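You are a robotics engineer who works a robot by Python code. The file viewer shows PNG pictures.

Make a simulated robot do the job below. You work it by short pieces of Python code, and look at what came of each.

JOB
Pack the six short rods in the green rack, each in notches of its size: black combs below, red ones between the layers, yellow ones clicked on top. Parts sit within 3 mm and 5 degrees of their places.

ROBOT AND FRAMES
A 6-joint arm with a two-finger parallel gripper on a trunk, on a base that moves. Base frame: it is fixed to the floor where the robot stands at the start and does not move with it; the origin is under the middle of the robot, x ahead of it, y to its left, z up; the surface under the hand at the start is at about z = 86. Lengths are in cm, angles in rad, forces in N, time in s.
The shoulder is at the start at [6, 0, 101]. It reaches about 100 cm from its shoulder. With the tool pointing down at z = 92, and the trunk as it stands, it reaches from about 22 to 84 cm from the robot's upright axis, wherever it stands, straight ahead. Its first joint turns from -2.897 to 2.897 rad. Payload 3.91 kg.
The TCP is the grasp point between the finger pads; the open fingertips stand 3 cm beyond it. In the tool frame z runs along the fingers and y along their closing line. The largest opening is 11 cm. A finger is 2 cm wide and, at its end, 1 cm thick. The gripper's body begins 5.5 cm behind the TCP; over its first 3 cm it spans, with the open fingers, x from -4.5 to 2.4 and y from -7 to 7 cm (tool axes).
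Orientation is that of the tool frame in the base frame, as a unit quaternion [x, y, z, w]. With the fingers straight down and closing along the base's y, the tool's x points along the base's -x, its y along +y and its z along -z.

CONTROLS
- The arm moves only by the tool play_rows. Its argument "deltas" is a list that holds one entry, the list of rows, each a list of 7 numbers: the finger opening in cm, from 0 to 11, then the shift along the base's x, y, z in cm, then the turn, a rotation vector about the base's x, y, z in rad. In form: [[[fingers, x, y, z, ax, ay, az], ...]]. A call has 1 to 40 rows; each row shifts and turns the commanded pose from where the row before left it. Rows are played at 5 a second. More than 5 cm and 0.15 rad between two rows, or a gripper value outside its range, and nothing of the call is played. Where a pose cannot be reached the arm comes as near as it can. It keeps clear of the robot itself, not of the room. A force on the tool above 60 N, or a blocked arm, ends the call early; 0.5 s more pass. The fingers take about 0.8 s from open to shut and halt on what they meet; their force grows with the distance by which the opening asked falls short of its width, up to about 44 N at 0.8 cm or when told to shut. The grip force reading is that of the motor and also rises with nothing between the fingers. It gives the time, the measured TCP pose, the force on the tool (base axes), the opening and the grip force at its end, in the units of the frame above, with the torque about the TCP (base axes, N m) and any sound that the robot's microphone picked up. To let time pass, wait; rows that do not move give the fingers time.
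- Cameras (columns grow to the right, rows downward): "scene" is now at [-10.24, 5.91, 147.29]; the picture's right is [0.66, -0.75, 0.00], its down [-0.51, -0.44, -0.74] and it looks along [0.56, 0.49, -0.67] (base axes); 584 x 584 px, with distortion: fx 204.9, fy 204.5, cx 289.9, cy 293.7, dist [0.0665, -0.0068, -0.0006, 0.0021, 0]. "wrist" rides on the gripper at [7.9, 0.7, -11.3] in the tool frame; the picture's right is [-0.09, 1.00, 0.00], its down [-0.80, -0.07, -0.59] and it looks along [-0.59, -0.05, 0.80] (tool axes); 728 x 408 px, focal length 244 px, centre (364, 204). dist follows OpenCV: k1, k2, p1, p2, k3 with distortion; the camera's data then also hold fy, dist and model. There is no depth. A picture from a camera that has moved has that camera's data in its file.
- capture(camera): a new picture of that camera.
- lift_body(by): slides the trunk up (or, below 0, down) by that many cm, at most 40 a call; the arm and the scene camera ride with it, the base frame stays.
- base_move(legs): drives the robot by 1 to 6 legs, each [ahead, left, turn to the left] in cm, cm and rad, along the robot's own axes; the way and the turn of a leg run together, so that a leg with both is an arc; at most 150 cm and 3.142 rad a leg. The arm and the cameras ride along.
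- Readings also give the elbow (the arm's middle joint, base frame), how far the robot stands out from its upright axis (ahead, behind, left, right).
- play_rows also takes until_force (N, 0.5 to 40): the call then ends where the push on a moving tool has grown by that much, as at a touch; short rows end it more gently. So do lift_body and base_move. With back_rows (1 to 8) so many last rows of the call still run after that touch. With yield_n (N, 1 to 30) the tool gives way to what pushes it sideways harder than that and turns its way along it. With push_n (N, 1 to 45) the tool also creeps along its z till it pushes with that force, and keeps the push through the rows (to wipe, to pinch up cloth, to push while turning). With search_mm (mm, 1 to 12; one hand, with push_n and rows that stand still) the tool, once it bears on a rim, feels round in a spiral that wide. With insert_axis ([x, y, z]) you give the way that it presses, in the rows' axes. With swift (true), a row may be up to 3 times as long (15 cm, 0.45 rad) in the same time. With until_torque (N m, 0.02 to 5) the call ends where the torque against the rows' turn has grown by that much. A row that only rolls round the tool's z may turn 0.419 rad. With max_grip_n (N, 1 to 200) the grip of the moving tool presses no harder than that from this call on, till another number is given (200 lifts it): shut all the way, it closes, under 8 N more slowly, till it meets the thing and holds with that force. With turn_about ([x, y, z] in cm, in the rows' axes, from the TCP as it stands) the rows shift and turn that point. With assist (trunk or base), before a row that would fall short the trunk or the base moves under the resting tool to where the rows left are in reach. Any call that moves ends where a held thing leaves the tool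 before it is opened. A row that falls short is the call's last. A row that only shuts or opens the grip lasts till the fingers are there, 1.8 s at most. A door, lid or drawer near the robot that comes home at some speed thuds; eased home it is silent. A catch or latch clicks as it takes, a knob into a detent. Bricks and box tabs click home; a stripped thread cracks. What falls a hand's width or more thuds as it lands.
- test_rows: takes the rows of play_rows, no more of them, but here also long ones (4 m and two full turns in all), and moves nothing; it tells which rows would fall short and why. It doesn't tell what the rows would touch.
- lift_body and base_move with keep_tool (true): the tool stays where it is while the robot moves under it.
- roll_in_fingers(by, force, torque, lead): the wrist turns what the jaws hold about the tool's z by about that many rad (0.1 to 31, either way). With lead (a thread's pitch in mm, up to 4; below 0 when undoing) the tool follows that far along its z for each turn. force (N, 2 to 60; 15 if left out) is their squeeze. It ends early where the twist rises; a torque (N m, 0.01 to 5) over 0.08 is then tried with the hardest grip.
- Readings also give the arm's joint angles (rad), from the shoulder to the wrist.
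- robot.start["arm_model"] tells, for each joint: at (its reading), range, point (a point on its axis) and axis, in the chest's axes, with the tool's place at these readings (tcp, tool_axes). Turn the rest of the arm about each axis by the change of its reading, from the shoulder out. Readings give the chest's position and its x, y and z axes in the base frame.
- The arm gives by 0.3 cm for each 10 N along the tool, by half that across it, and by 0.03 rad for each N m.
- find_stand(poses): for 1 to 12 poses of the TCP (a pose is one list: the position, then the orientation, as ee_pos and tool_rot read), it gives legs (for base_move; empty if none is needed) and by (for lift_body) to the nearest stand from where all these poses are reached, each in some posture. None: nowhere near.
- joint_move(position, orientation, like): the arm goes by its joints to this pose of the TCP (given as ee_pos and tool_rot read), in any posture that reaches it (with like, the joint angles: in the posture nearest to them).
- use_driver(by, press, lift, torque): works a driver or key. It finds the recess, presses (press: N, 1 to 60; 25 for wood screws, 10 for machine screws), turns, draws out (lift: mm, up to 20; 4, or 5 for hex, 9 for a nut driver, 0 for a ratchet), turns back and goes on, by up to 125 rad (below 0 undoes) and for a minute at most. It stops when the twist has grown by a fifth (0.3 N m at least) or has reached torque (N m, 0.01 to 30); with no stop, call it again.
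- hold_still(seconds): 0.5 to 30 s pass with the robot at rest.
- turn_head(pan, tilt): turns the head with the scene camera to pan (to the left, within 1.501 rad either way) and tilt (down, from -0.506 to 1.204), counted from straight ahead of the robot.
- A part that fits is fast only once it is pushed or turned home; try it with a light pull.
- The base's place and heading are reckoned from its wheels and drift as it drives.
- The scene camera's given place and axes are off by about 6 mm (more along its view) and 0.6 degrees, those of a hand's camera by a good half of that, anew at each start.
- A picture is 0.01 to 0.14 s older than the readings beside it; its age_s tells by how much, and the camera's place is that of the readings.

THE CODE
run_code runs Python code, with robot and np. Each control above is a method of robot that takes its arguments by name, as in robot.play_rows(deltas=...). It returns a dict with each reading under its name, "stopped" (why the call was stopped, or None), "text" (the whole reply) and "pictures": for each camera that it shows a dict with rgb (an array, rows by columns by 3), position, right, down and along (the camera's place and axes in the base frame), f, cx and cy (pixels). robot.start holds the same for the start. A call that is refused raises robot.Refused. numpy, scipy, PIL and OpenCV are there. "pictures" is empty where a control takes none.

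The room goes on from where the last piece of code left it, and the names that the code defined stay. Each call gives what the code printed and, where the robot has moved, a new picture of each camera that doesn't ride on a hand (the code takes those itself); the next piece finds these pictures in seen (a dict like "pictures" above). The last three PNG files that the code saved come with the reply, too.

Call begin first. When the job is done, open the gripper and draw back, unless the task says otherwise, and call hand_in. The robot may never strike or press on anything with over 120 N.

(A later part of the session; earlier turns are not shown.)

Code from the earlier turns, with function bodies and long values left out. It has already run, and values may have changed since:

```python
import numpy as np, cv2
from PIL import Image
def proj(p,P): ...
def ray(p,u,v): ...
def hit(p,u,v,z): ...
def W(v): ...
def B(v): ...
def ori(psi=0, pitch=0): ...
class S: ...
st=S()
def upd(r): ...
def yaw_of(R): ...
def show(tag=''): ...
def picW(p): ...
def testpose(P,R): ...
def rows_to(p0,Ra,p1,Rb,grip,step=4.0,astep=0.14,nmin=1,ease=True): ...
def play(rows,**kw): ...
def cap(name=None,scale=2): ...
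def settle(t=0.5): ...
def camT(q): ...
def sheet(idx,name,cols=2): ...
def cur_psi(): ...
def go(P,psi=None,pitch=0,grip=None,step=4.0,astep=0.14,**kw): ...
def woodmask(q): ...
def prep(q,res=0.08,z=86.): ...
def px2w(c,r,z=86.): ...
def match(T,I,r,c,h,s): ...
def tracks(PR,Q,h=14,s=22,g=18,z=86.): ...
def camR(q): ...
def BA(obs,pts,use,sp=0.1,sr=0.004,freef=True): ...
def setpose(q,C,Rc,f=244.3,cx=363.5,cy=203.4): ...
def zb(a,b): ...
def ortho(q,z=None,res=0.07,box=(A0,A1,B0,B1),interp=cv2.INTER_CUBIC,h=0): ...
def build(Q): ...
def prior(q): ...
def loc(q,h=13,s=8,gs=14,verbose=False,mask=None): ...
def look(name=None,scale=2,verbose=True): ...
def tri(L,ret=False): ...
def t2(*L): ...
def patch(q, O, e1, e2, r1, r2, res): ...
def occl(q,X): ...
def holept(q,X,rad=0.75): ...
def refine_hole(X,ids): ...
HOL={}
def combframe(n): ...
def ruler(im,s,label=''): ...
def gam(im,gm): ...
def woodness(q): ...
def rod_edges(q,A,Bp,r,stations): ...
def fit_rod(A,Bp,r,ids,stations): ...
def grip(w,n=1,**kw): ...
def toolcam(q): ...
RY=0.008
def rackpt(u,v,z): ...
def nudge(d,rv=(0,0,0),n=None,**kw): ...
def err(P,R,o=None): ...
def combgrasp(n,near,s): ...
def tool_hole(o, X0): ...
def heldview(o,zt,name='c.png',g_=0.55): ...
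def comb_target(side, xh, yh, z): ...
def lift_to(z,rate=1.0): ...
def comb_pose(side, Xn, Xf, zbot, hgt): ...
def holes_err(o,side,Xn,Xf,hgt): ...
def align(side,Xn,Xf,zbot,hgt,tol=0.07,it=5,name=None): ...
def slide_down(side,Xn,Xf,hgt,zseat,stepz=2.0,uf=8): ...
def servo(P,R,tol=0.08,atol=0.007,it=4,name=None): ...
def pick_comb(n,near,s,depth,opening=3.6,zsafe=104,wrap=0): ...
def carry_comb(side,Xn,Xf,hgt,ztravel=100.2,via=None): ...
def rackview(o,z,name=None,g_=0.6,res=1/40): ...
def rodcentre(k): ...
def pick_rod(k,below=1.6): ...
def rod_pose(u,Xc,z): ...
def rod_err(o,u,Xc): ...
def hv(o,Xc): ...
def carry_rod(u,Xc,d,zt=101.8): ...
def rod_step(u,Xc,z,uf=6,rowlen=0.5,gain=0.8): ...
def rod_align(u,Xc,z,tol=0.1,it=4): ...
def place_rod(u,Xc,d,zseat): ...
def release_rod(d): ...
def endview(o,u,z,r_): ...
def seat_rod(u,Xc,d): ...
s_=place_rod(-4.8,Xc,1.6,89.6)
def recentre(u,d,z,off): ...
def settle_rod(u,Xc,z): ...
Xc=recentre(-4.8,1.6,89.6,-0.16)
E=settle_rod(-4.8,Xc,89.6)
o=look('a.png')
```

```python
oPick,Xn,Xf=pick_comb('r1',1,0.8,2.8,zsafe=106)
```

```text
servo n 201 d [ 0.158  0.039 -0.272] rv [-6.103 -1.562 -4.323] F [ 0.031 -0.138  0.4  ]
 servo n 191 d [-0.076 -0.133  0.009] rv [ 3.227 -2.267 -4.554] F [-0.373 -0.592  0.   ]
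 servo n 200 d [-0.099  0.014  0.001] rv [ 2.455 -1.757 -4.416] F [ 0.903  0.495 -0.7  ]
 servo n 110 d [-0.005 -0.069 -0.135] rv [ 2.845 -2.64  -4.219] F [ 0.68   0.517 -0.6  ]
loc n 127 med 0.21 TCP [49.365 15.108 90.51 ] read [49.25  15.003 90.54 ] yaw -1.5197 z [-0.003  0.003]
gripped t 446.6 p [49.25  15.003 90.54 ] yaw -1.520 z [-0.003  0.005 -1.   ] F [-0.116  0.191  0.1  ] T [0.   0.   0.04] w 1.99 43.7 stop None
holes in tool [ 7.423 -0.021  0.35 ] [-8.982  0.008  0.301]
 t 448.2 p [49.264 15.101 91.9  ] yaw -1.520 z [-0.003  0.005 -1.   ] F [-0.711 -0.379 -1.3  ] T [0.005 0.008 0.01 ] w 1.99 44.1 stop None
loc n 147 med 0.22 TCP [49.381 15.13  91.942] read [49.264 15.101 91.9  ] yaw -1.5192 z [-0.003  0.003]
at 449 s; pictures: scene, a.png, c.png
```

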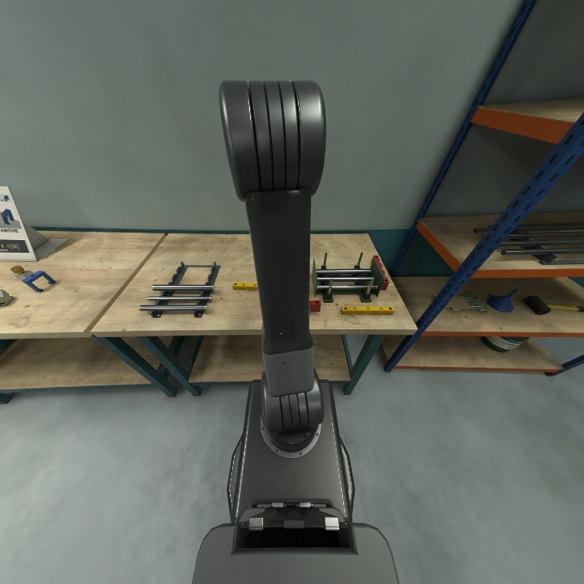

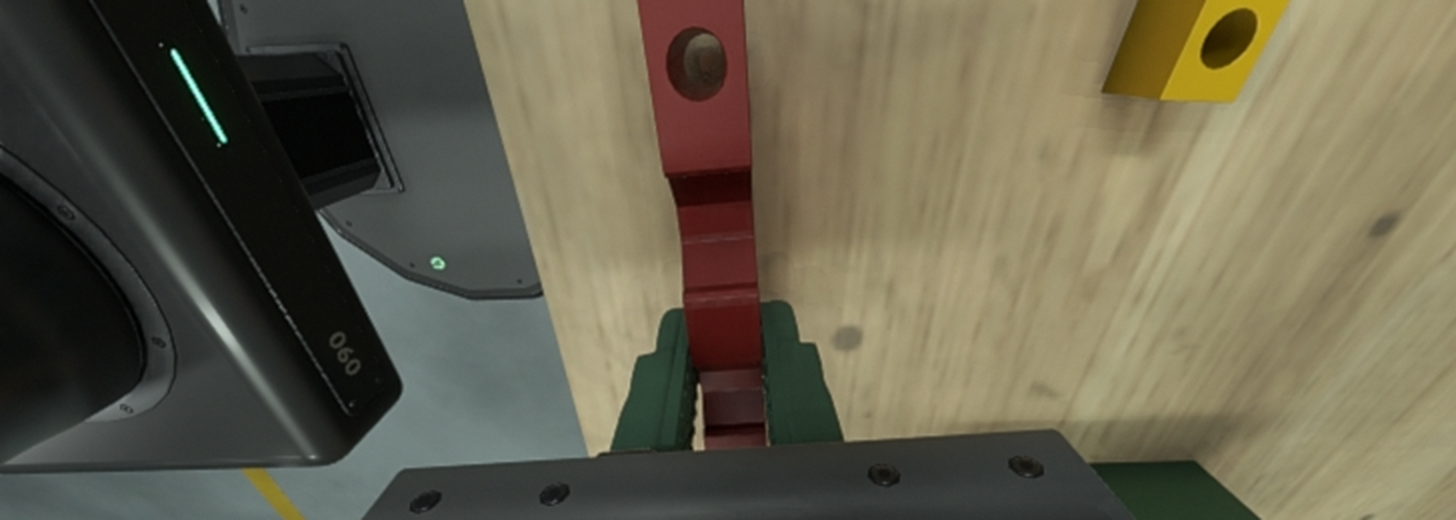

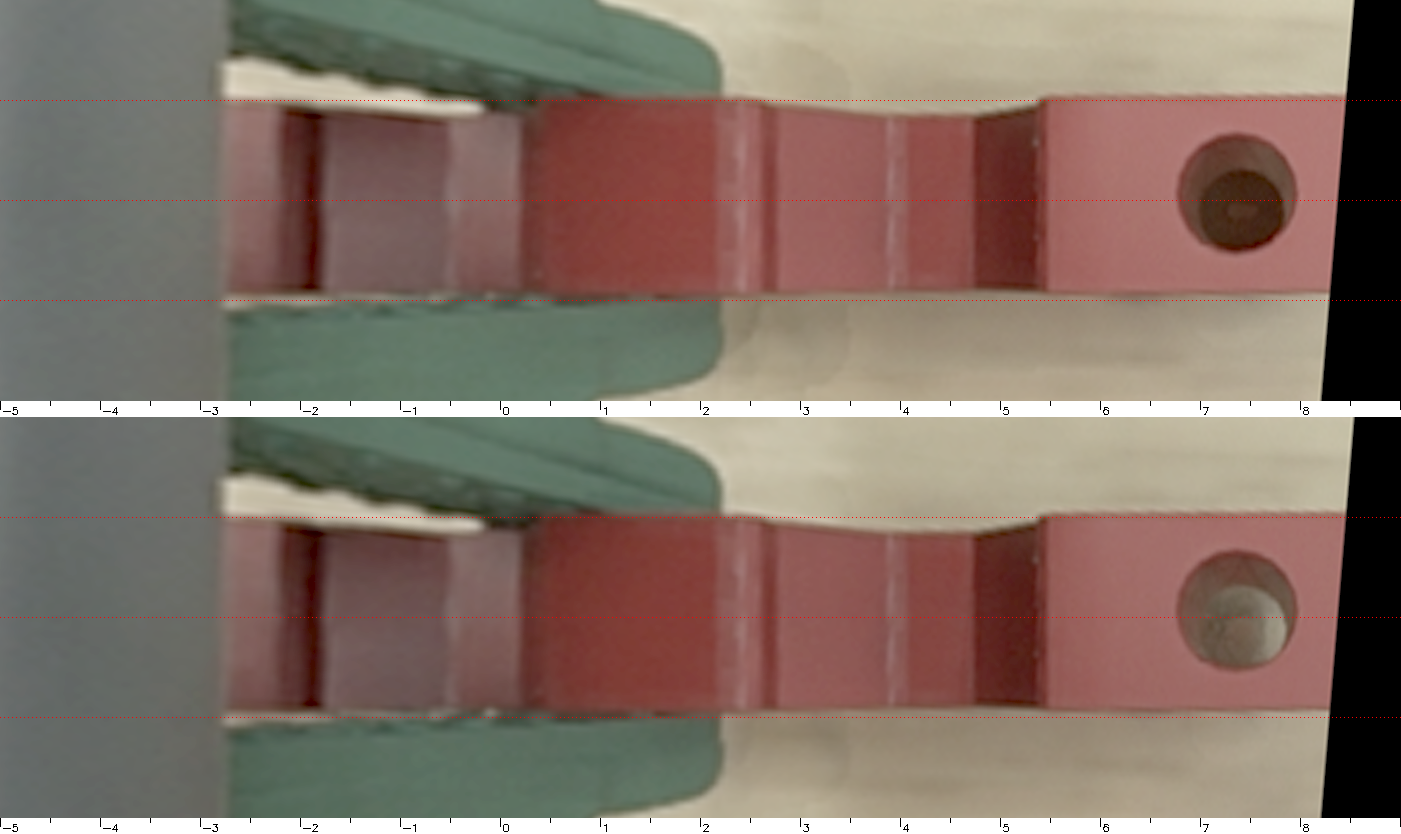

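```python
Xn=np.array([7.37,-0.07,0.35]); Xf=np.array([-9.03,-0.02,0.30]); HG=4.38
o=carry_comb(1,Xn,Xf,HG); v0=heldview(o,Xn[2],None,0.8)
align(1,Xn,Xf,98.1,HG,tol=0.09,it=4)
r=nudge([0,0,-2.0],n=5,until_force=6); show(); o=look('a.png'); print(holes_err(o,1,Xn,Xf,HG))
Image.fromarray(np.vstack([v0,heldview(o,Xn[2],None,0.8)])).save('c.png')
```

```text
loc n 522 med 0.08 TCP [ 64.123   0.875 104.95 ] read [ 64.009   0.627 104.87 ] yaw 0.0033 z [0.003 0.001]
 t 458.1 p [ 64.009   0.627 104.87 ] yaw 0.004 z [ 0.002 -0.001 -1.   ] F [ 0.022  0.223 -1.8  ] T [0.   0.   0.04] w 1.99 44.0 stop None
[[  0.287   0.151 100.199]
 [  0.287   0.125 100.295]]
 n 507 holes [  0.289   0.149 100.196] [  0.29    0.122 100.29 ] rv [-1.218  2.683  1.596] F [-0.473  1.125 -1.7  ]
 n 403 holes [-0.003  0.06  97.926] [-0.003  0.033 98.023] rv [-1.079  2.802  1.674] F [ 0.044  0.445 -2.4  ]
 t 461.8 p [ 63.549   0.61  100.8  ] yaw 0.004 z [ 0.008 -0.    -1.   ] F [ 2.482  0.564 -0.5  ] T [ 0.006 -0.122 -0.02 ] w 1.99 44.2 stop None
loc n 322 med 0.08 TCP [ 63.734   0.732 100.805] read [ 63.549   0.61  100.8  ] yaw 0.0035 z [0.008 0.001]
[[-0.079  0.008 96.018]
 [-0.08  -0.017 96.194]]
at 462 s; pictures: scene, a.png, c.png
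```

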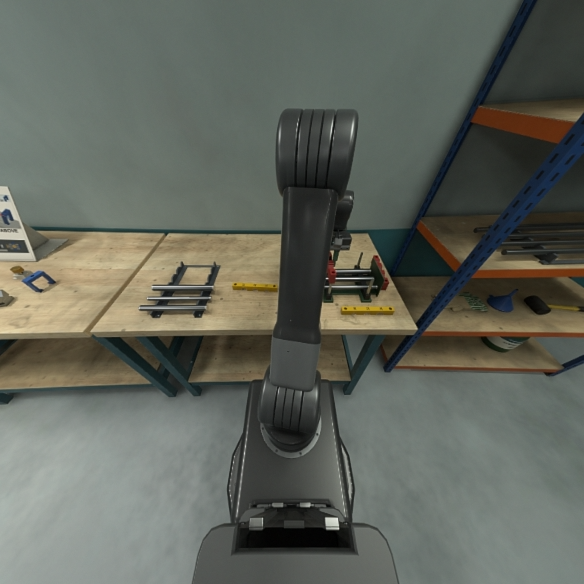

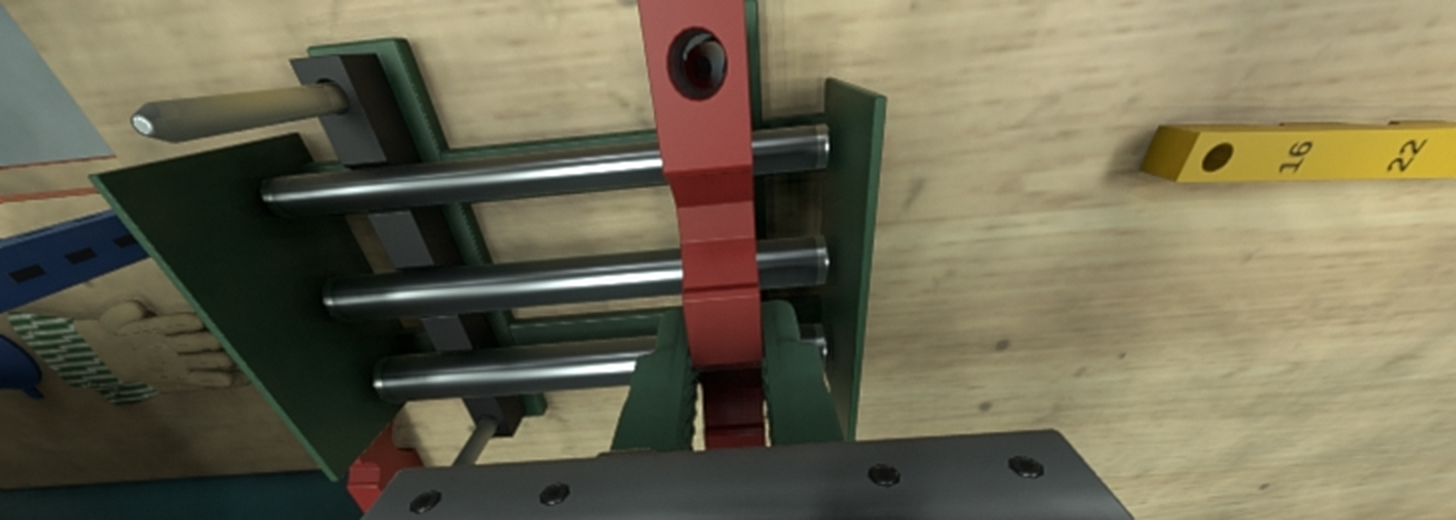

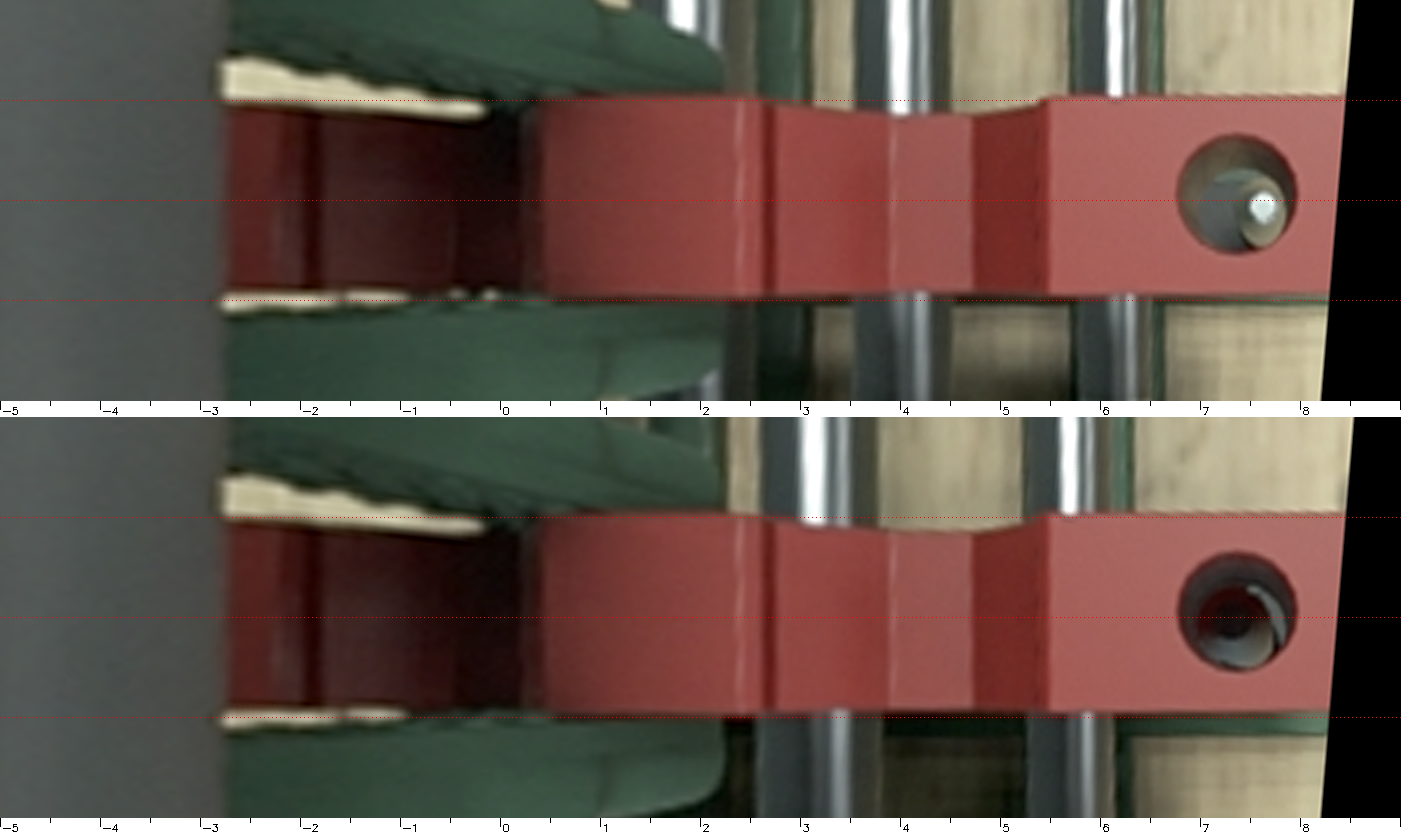

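```python
o=slide_down(1,Xn,Xf,HG,89.6); o=look('a.png'); show(); E=holes_err(o,1,Xn,Xf,HG); print(E)
if abs(E[:,2].mean()-89.6)<0.15:
    grip(3.6); lift_to(105,rate=2.0); o=look('b.png')
```

```text
n 230 holes [ 0.03   0.027 94.019] [ 0.03  -0.002 94.126] F [ 0.467  0.179 -2.   ] T [ 0.003 -0.014 -0.01 ] []
 n 167 holes [-0.052  0.058 92.037] [-0.052  0.026 92.147] F [ 0.52  -2.927 -2.3  ] T [-0.039  0.013  0.01 ] []
 n 104 holes [-0.046 -0.095 90.136] [-0.046 -0.128 90.246] F [-0.191 -0.116 -1.6  ] T [0.033 0.015 0.01 ] []
STOPPED stopped in row 7: the force on the tool changed by as much as was asked; the commanded pose now lies on the row's line, as far along as the tool got
 n 91 holes [ 0.027  0.054 89.549] [ 0.027  0.03  89.53 ] F [ 1.006 -0.279 -0.2  ] T [-0.03   0.102  0.01 ] []
loc n 92 med 0.14 TCP [63.901  0.779 94.237] read [63.825  0.672 94.27 ] yaw 0.0034 z [-0.005  0.001]
 t 470.4 p [63.825  0.672 94.27 ] yaw 0.004 z [-0.004 -0.001 -1.   ] F [ 0.401 -0.489 -0.8  ] T [-0.027  0.088 -0.07 ] w 1.99 43.8 stop None
[[ 0.029  0.054 89.542]
 [ 0.03   0.029 89.514]]
loc n 494 med 0.08 TCP [ 64.024   0.845 104.847] read [ 63.951   0.723 104.75 ] yaw 0.0035 z [0.003 0.001]
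at 474 s; pictures: scene, a.png, b.png
```

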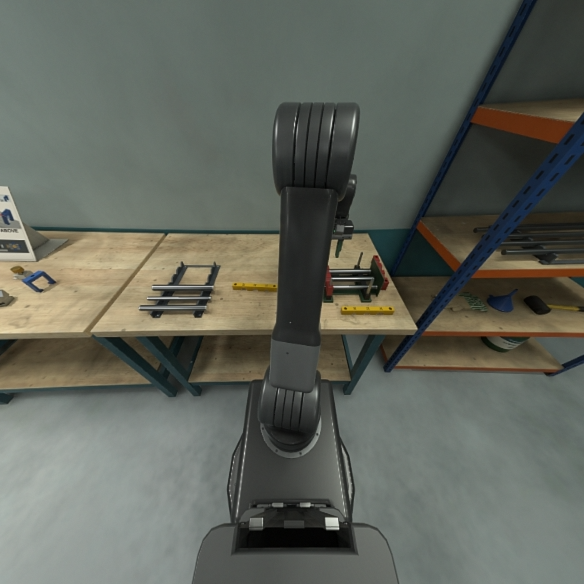

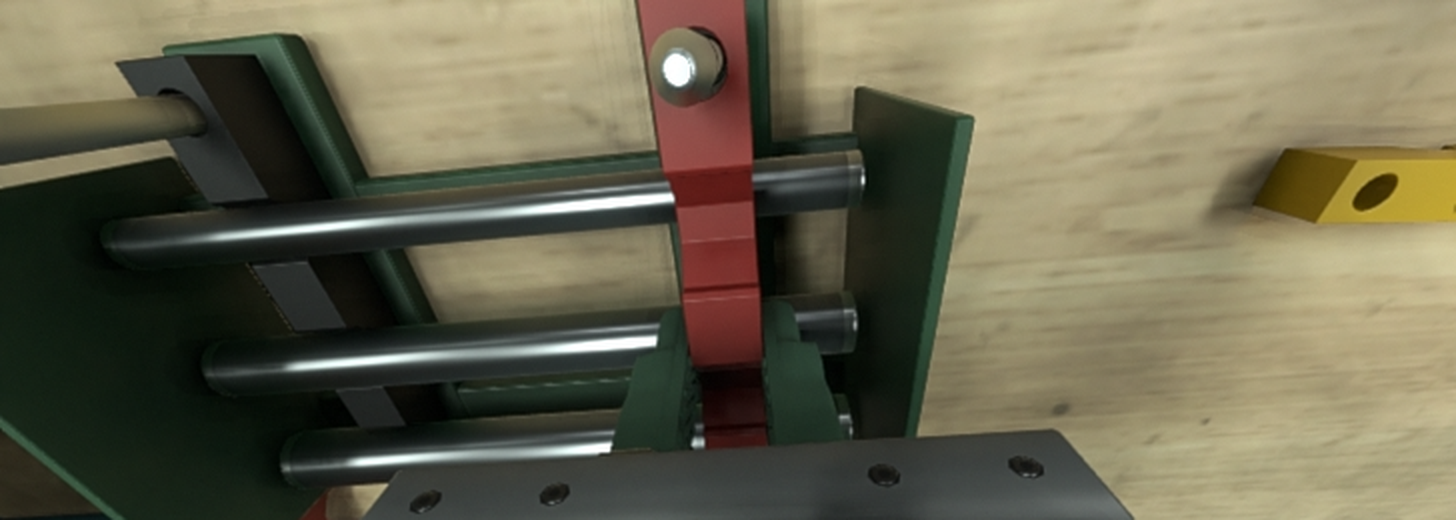

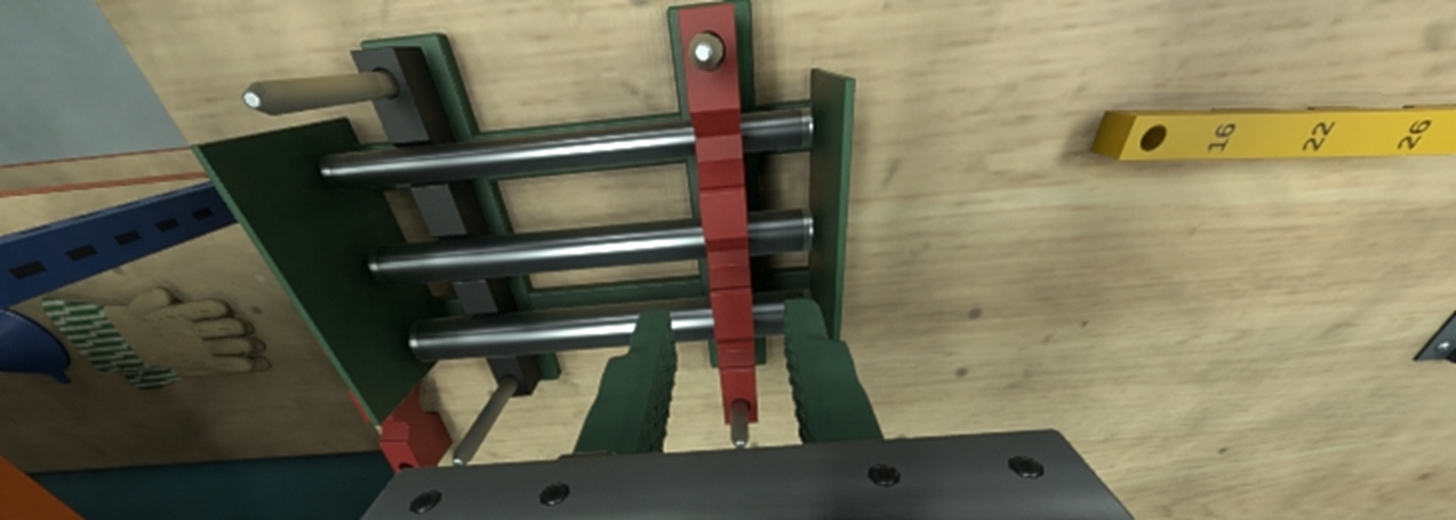

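```python
print('beam at upright',t2((0,158,255),(33,72,188)),t2((0,105,272),(33,0,207)))
print('upright foot',t2((0,438,120),(33,488,70)))
sc=picW(seen['scene']); 
for z in (0,): print('front upright foot',hit(sc,385,371,z))
Pg,psi=combgrasp('r2',0,0.8); print(Pg,psi)
go([68,-14,105],psi,grip=3.1); o=look('b.png')
```

```text
beam at upright (array([ 67.753, -52.266,  90.357]), array([0.596, 0.849])) (array([ 68.2  , -55.173,  91.936]), array([0.29 , 0.418]))
upright foot (array([ 63.112, -36.07 ,  70.764]), array([ 9.263, 11.702]))
front upright foot [ 65.738 -52.148   0.   ]
[ 70.484 -23.664  90.135] -0.051986670545949236
loc n 381 med 0.07 TCP [ 67.879 -14.22  105.086] read [ 67.798 -14.487 105.05 ] yaw -0.0526 z [-0.004  0.002]
at 476 s; pictures: scene, b.png
```

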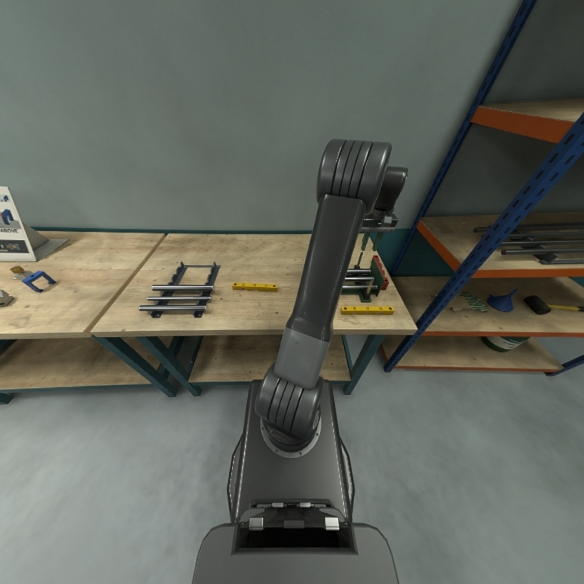

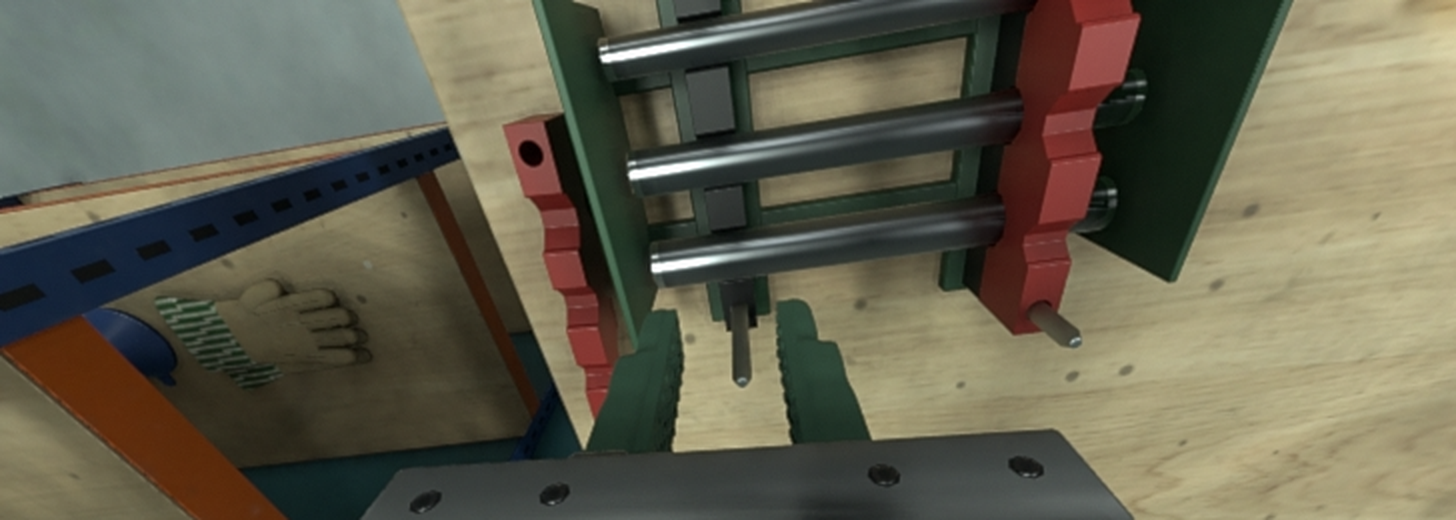

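```python
depth=2.5
go([Pg[0],Pg[1],104],psi,step=3); 
servo(Pg+[0,0,9.5],ori(psi),tol=0.12,atol=0.008,it=3)
r=nudge([0,0,-5.5],n=8,until_force=5); assert not r['stopped']
servo(Pg+[0,0,4.0],ori(psi),tol=0.1,atol=0.008,it=3,name='b.png')
r=nudge([0,0,-(1+depth)],n=7,until_force=5); assert not r['stopped']
servo(Pg+[0,0,3-depth],ori(psi),tol=0.12,atol=0.008,it=2)
grip(0.0); o=look(); show('gripped')
Xn=o['TR'].T@(HOL['r2'][0]-o['TP']); Xf=o['TR'].T@(HOL['r2'][1]-o['TP']); print('holes in tool',Xn,Xf)
v0=heldview(o,Xn[2],None,0.8)
nudge([0,0,1.5],n=3); settle(0.7); show(); o2=look('a.png'); v1=heldview(o2,Xn[2],None,0.8)
Image.fromarray(np.vstack([v0,v1])).save('c.png')
```

```text
servo n 312 d [-0.197 -0.242 -4.478] rv [3.258 2.551 0.479] F [ 0.204  0.699 -0.2  ]
 servo n 175 d [-0.136 -0.145 -0.401] rv [3.132 1.603 0.68 ] F [-0.445  0.044 -0.5  ]
 servo n 169 d [-0.007  0.015 -0.067] rv [-6.518  0.997  0.206] F [ 0.57  -0.596 -0.8  ]
 servo n 57 d [-0.012 -0.143 -0.125] rv [-6.107  1.543  0.212] F [-0.552 -0.125 -0.5  ]
 servo n 54 d [ 0.023 -0.064 -0.032] rv [1.901 0.318 1.08 ] F [ 0.307 -0.075  0.4  ]
 servo n 17 d [-0.087 -0.066  0.024] rv [ 0.893 -0.325  0.224] F [ 0.135 -0.912 -0.5  ]
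loc n 21 med 0.25 TCP [ 70.571 -23.548  90.586] read [ 70.388 -23.716  90.55 ] yaw -0.0527 z [-0.001  0.001]
gripped t 488.9 p [ 70.388 -23.716  90.55 ] yaw -0.053 z [ 0.  0. -1.] F [ 0.172  0.837 -0.7  ] T [-0.011 -0.111  0.02 ] w 2.02 44.3 stop None
holes in tool [ 7.484 -0.126  0.451] [-8.923 -0.114  0.448]
 t 490.5 p [ 70.335 -23.801  91.94 ] yaw -0.053 z [-0.003 -0.001 -1.   ] F [-0.201  0.244 -1.3  ] T [ 0.03   0.029 -0.01 ] w 2.02 44.0 stop None
loc n 30 med 0.11 TCP [ 70.49  -23.636  92.069] read [ 70.335 -23.801  91.94 ] yaw -0.0519 z [ 0.001 -0.   ]
at 491 s; pictures: scene, b.png, a.png, c.png
```

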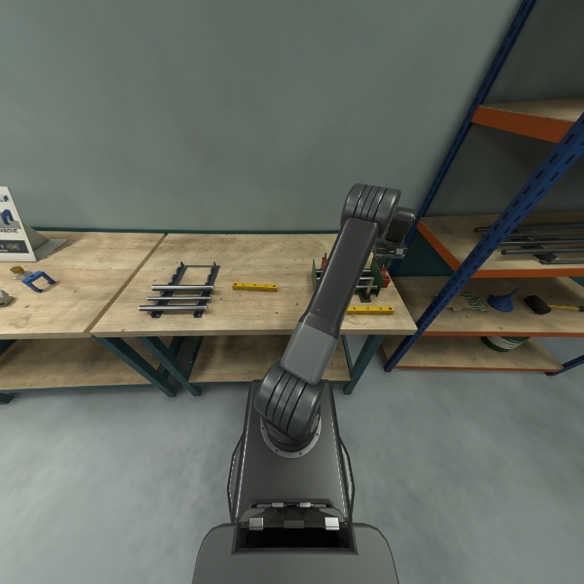

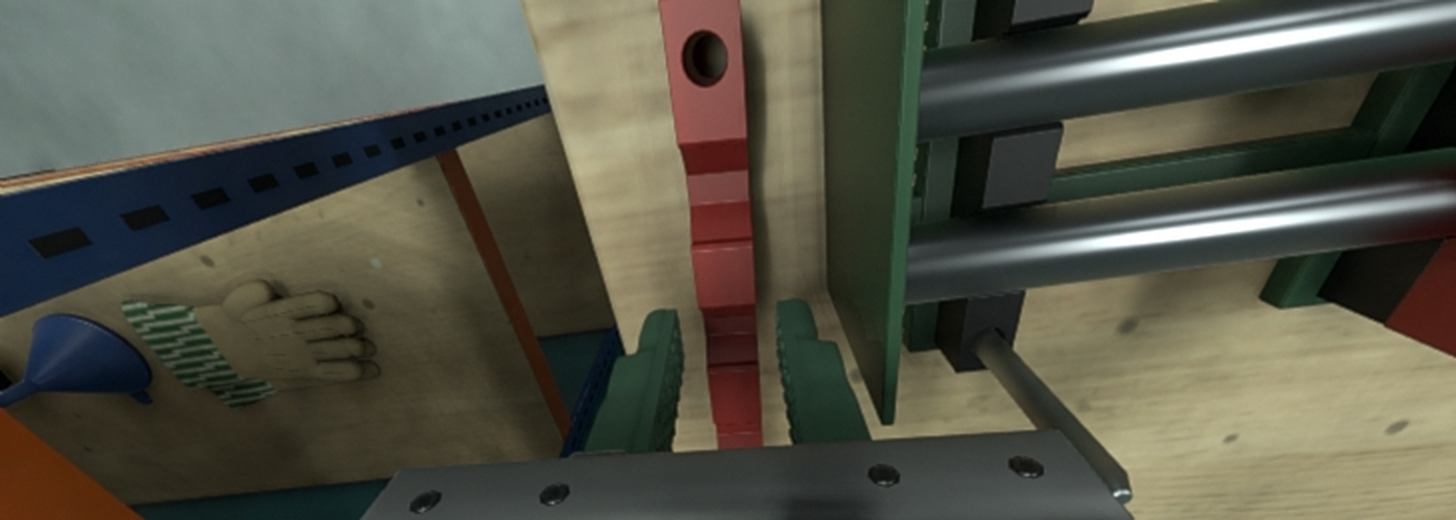

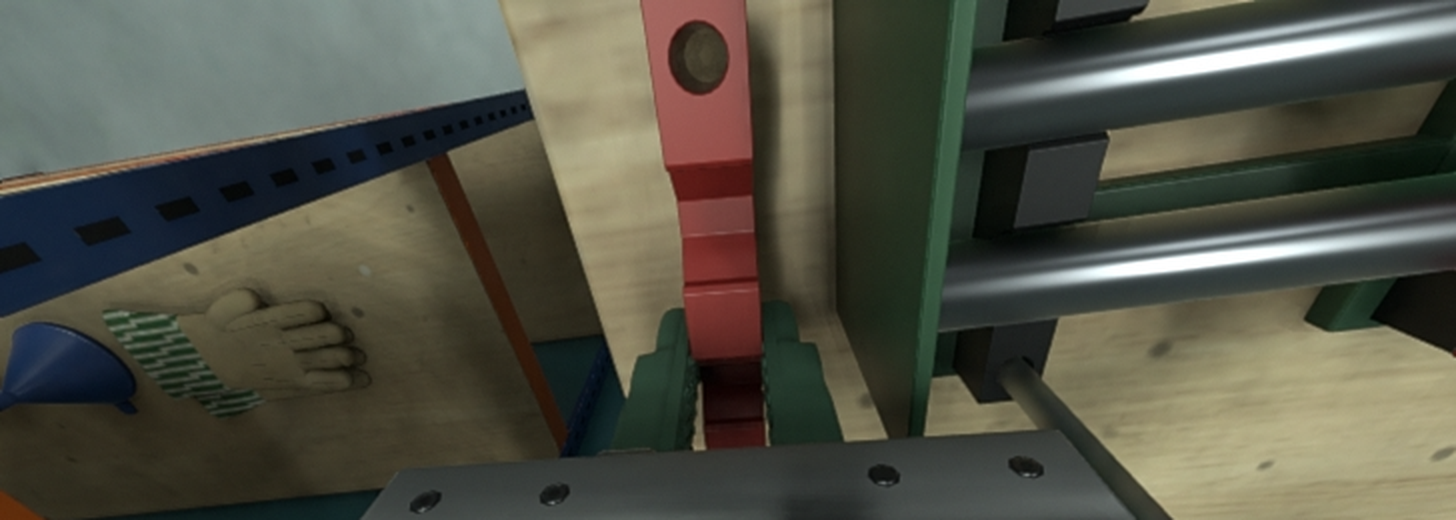

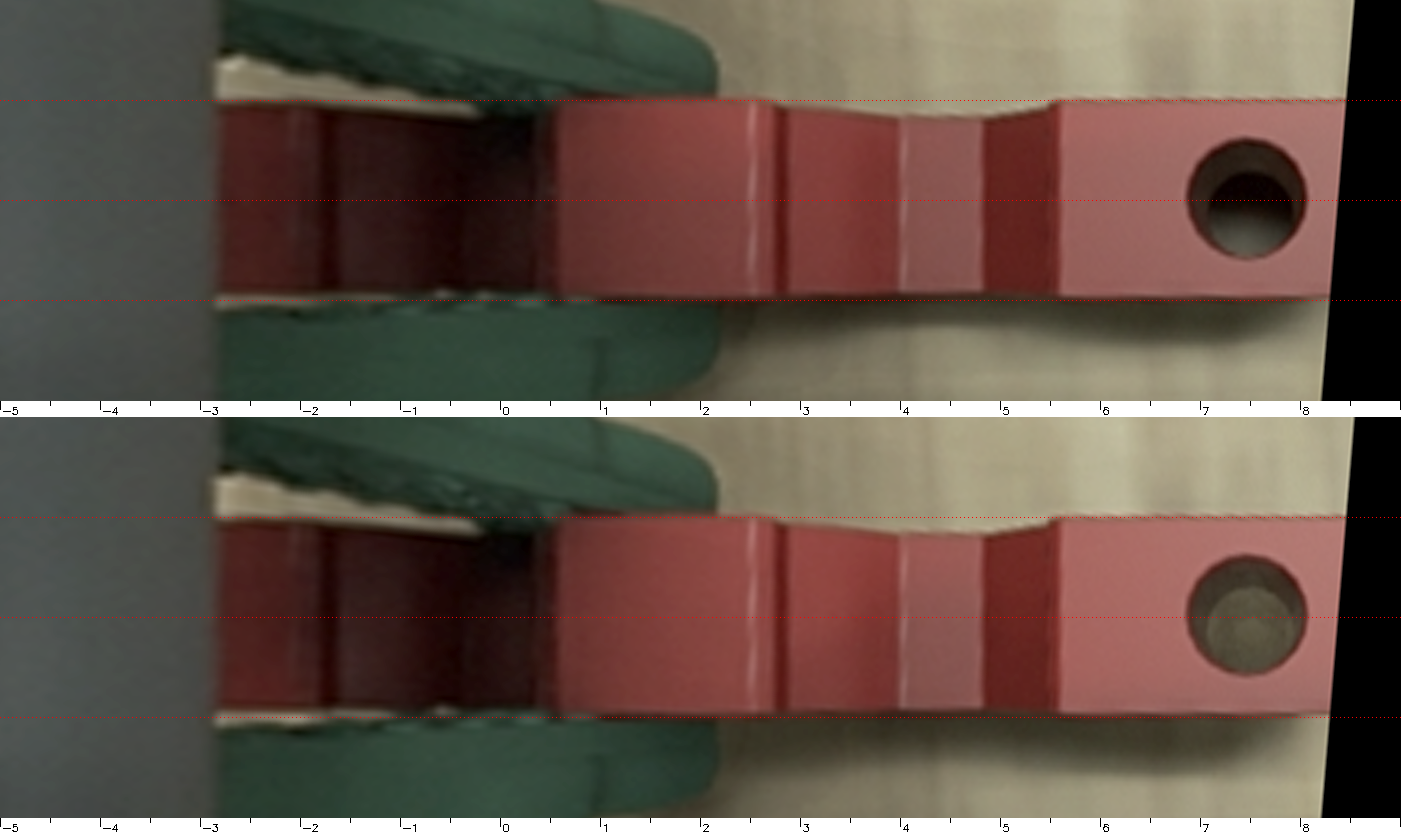

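```python
Xn=np.array([7.47,-0.02,0.45]); Xf=np.array([-8.93,-0.07,0.45])
o=carry_comb(-1,Xn,Xf,HG); v0=heldview(o,Xn[2],None,0.8)
align(-1,Xn,Xf,98.1,HG,tol=0.09,it=4)
r=nudge([0,0,-2.0],n=5,until_force=6); show(); o=look('a.png'); print(holes_err(o,-1,Xn,Xf,HG))
Image.fromarray(np.vstack([v0,heldview(o,Xn[2],None,0.8)])).save('c.png')
```

```text
loc n 279 med 0.08 TCP [ 64.069 -14.426 105.114] read [ 64.105 -14.572 105.17 ] yaw 0.0166 z [ 0.005 -0.001]
 t 496.8 p [ 64.105 -14.572 105.17 ] yaw 0.016 z [ 0.005 -0.004 -1.   ] F [ 0.035  0.805 -2.1  ] T [-0.019 -0.012 -0.02 ] w 2.02 43.9 stop None
[[  0.023  -0.15  100.247]
 [  0.022  -0.06  100.328]]
 n 280 holes [  0.025  -0.157 100.247] [  0.024  -0.065 100.326] rv [ 1.184  4.825 -5.58 ] F [ 0.624 -0.511 -1.   ]
 n 193 holes [-0.059 -0.059 98.092] [-0.059 -0.066 98.144] rv [-0.169  3.202  0.424] F [ 0.859  0.05  -1.   ]
 t 500.7 p [ 64.061 -14.378 100.72 ] yaw 0.012 z [ 0.002 -0.001 -1.   ] F [-0.285  0.298 -1.7  ] T [-0.031  0.008 -0.01 ] w 2.02 43.8 stop None
loc n 104 med 0.09 TCP [ 64.081 -14.356 100.749] read [ 64.047 -14.382 100.73 ] yaw 0.0106 z [0.002 0.001]
[[ 0.021 -0.026 95.903]
 [ 0.021 -0.033 95.938]]
at 501 s; pictures: scene, a.png, c.png
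```

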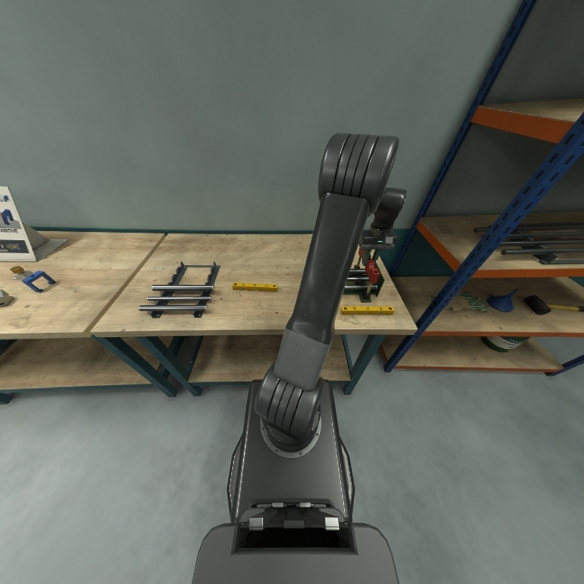

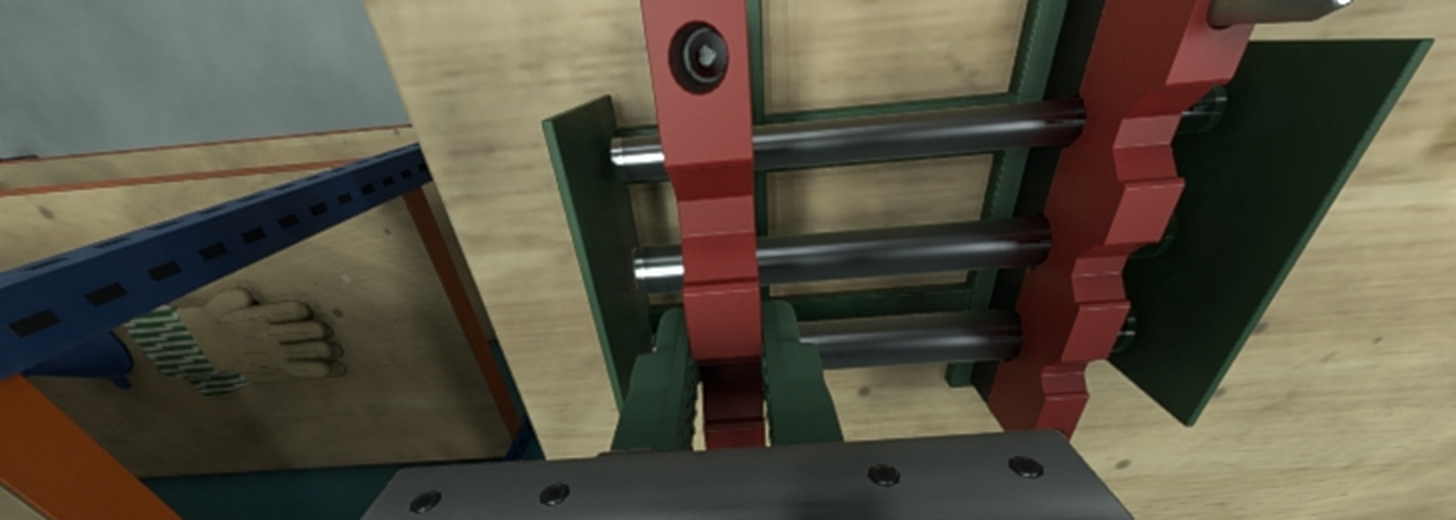

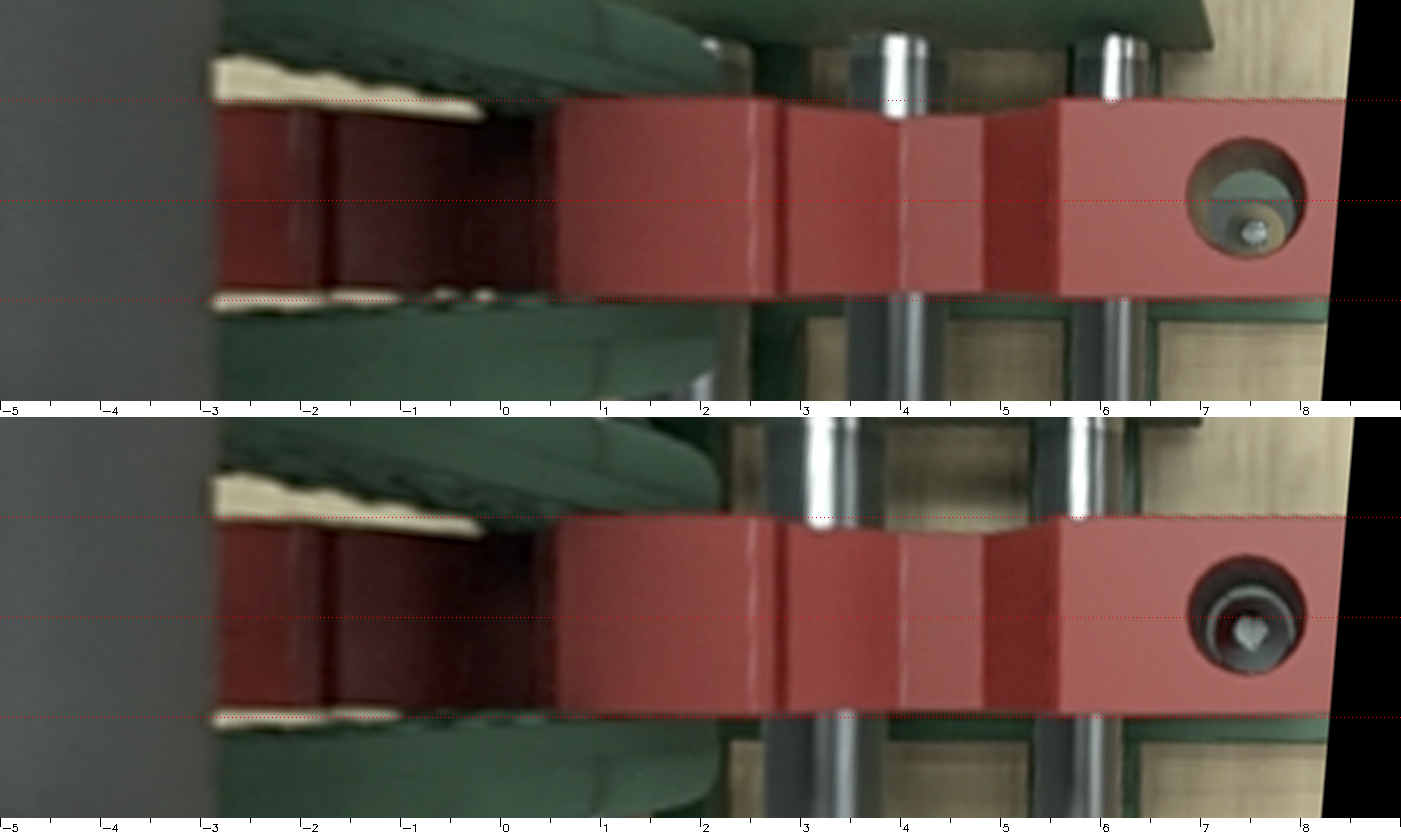

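```python
o=slide_down(-1,Xn,Xf,HG,89.6); o=look('a.png'); show(); E=holes_err(o,-1,Xn,Xf,HG); print(E)
if abs(E[:,2].mean()-89.6)<0.2:
    grip(3.6); lift_to(105,rate=2.0); go([63,-7.4,110],0); o=look('b.png'); rackview(o,93.98,'c.png',0.8)
```

```text
n 62 holes [-0.072  0.065 94.046] [-0.072  0.045 94.089] F [-0.583  0.013 -1.2  ] T [-0.054  0.046  0.   ] []
 n 25 holes [-0.006 -0.02  91.906] [-0.006 -0.026 91.96 ] F [ 0.526 -1.041 -1.1  ] T [-0.001  0.036  0.02 ] []
 n 10 holes [-0.006 -0.071 90.135] [-0.006 -0.067 90.155] F [ 0.614 -0.15  -2.7  ] T [ 0.003 -0.014 -0.02 ] []
STOPPED stopped in row 6: the force on the tool changed by as much as was asked; the commanded pose now lies on the row's line, as far along as the tool got
 n 11 holes [-0.007  0.013 89.648] [-0.006  0.015 89.645] F [ 0.15   0.614 -0.4  ] T [ 0.07   0.074 -0.02 ] []
loc n 11 med 0.14 TCP [ 64.062 -14.343  94.42 ] read [ 64.002 -14.435  94.39 ] yaw 0.0112 z [-0.     0.001]
 t 509.3 p [ 64.002 -14.435  94.39 ] yaw 0.012 z [ 0.  0. -1.] F [-0.085  0.053 -0.4  ] T [-0.005  0.086 -0.01 ] w 2.02 44.2 stop None
[[-0.009 -0.019 89.59 ]
 [-0.009 -0.016 89.589]]
loc n 655 med 0.08 TCP [ 63.03   -7.447 109.736] read [ 62.983  -7.59  109.72 ] yaw 0.0012 z [-0.001  0.001]
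at 514 s; pictures: scene, a.png, b.png, c.png
```

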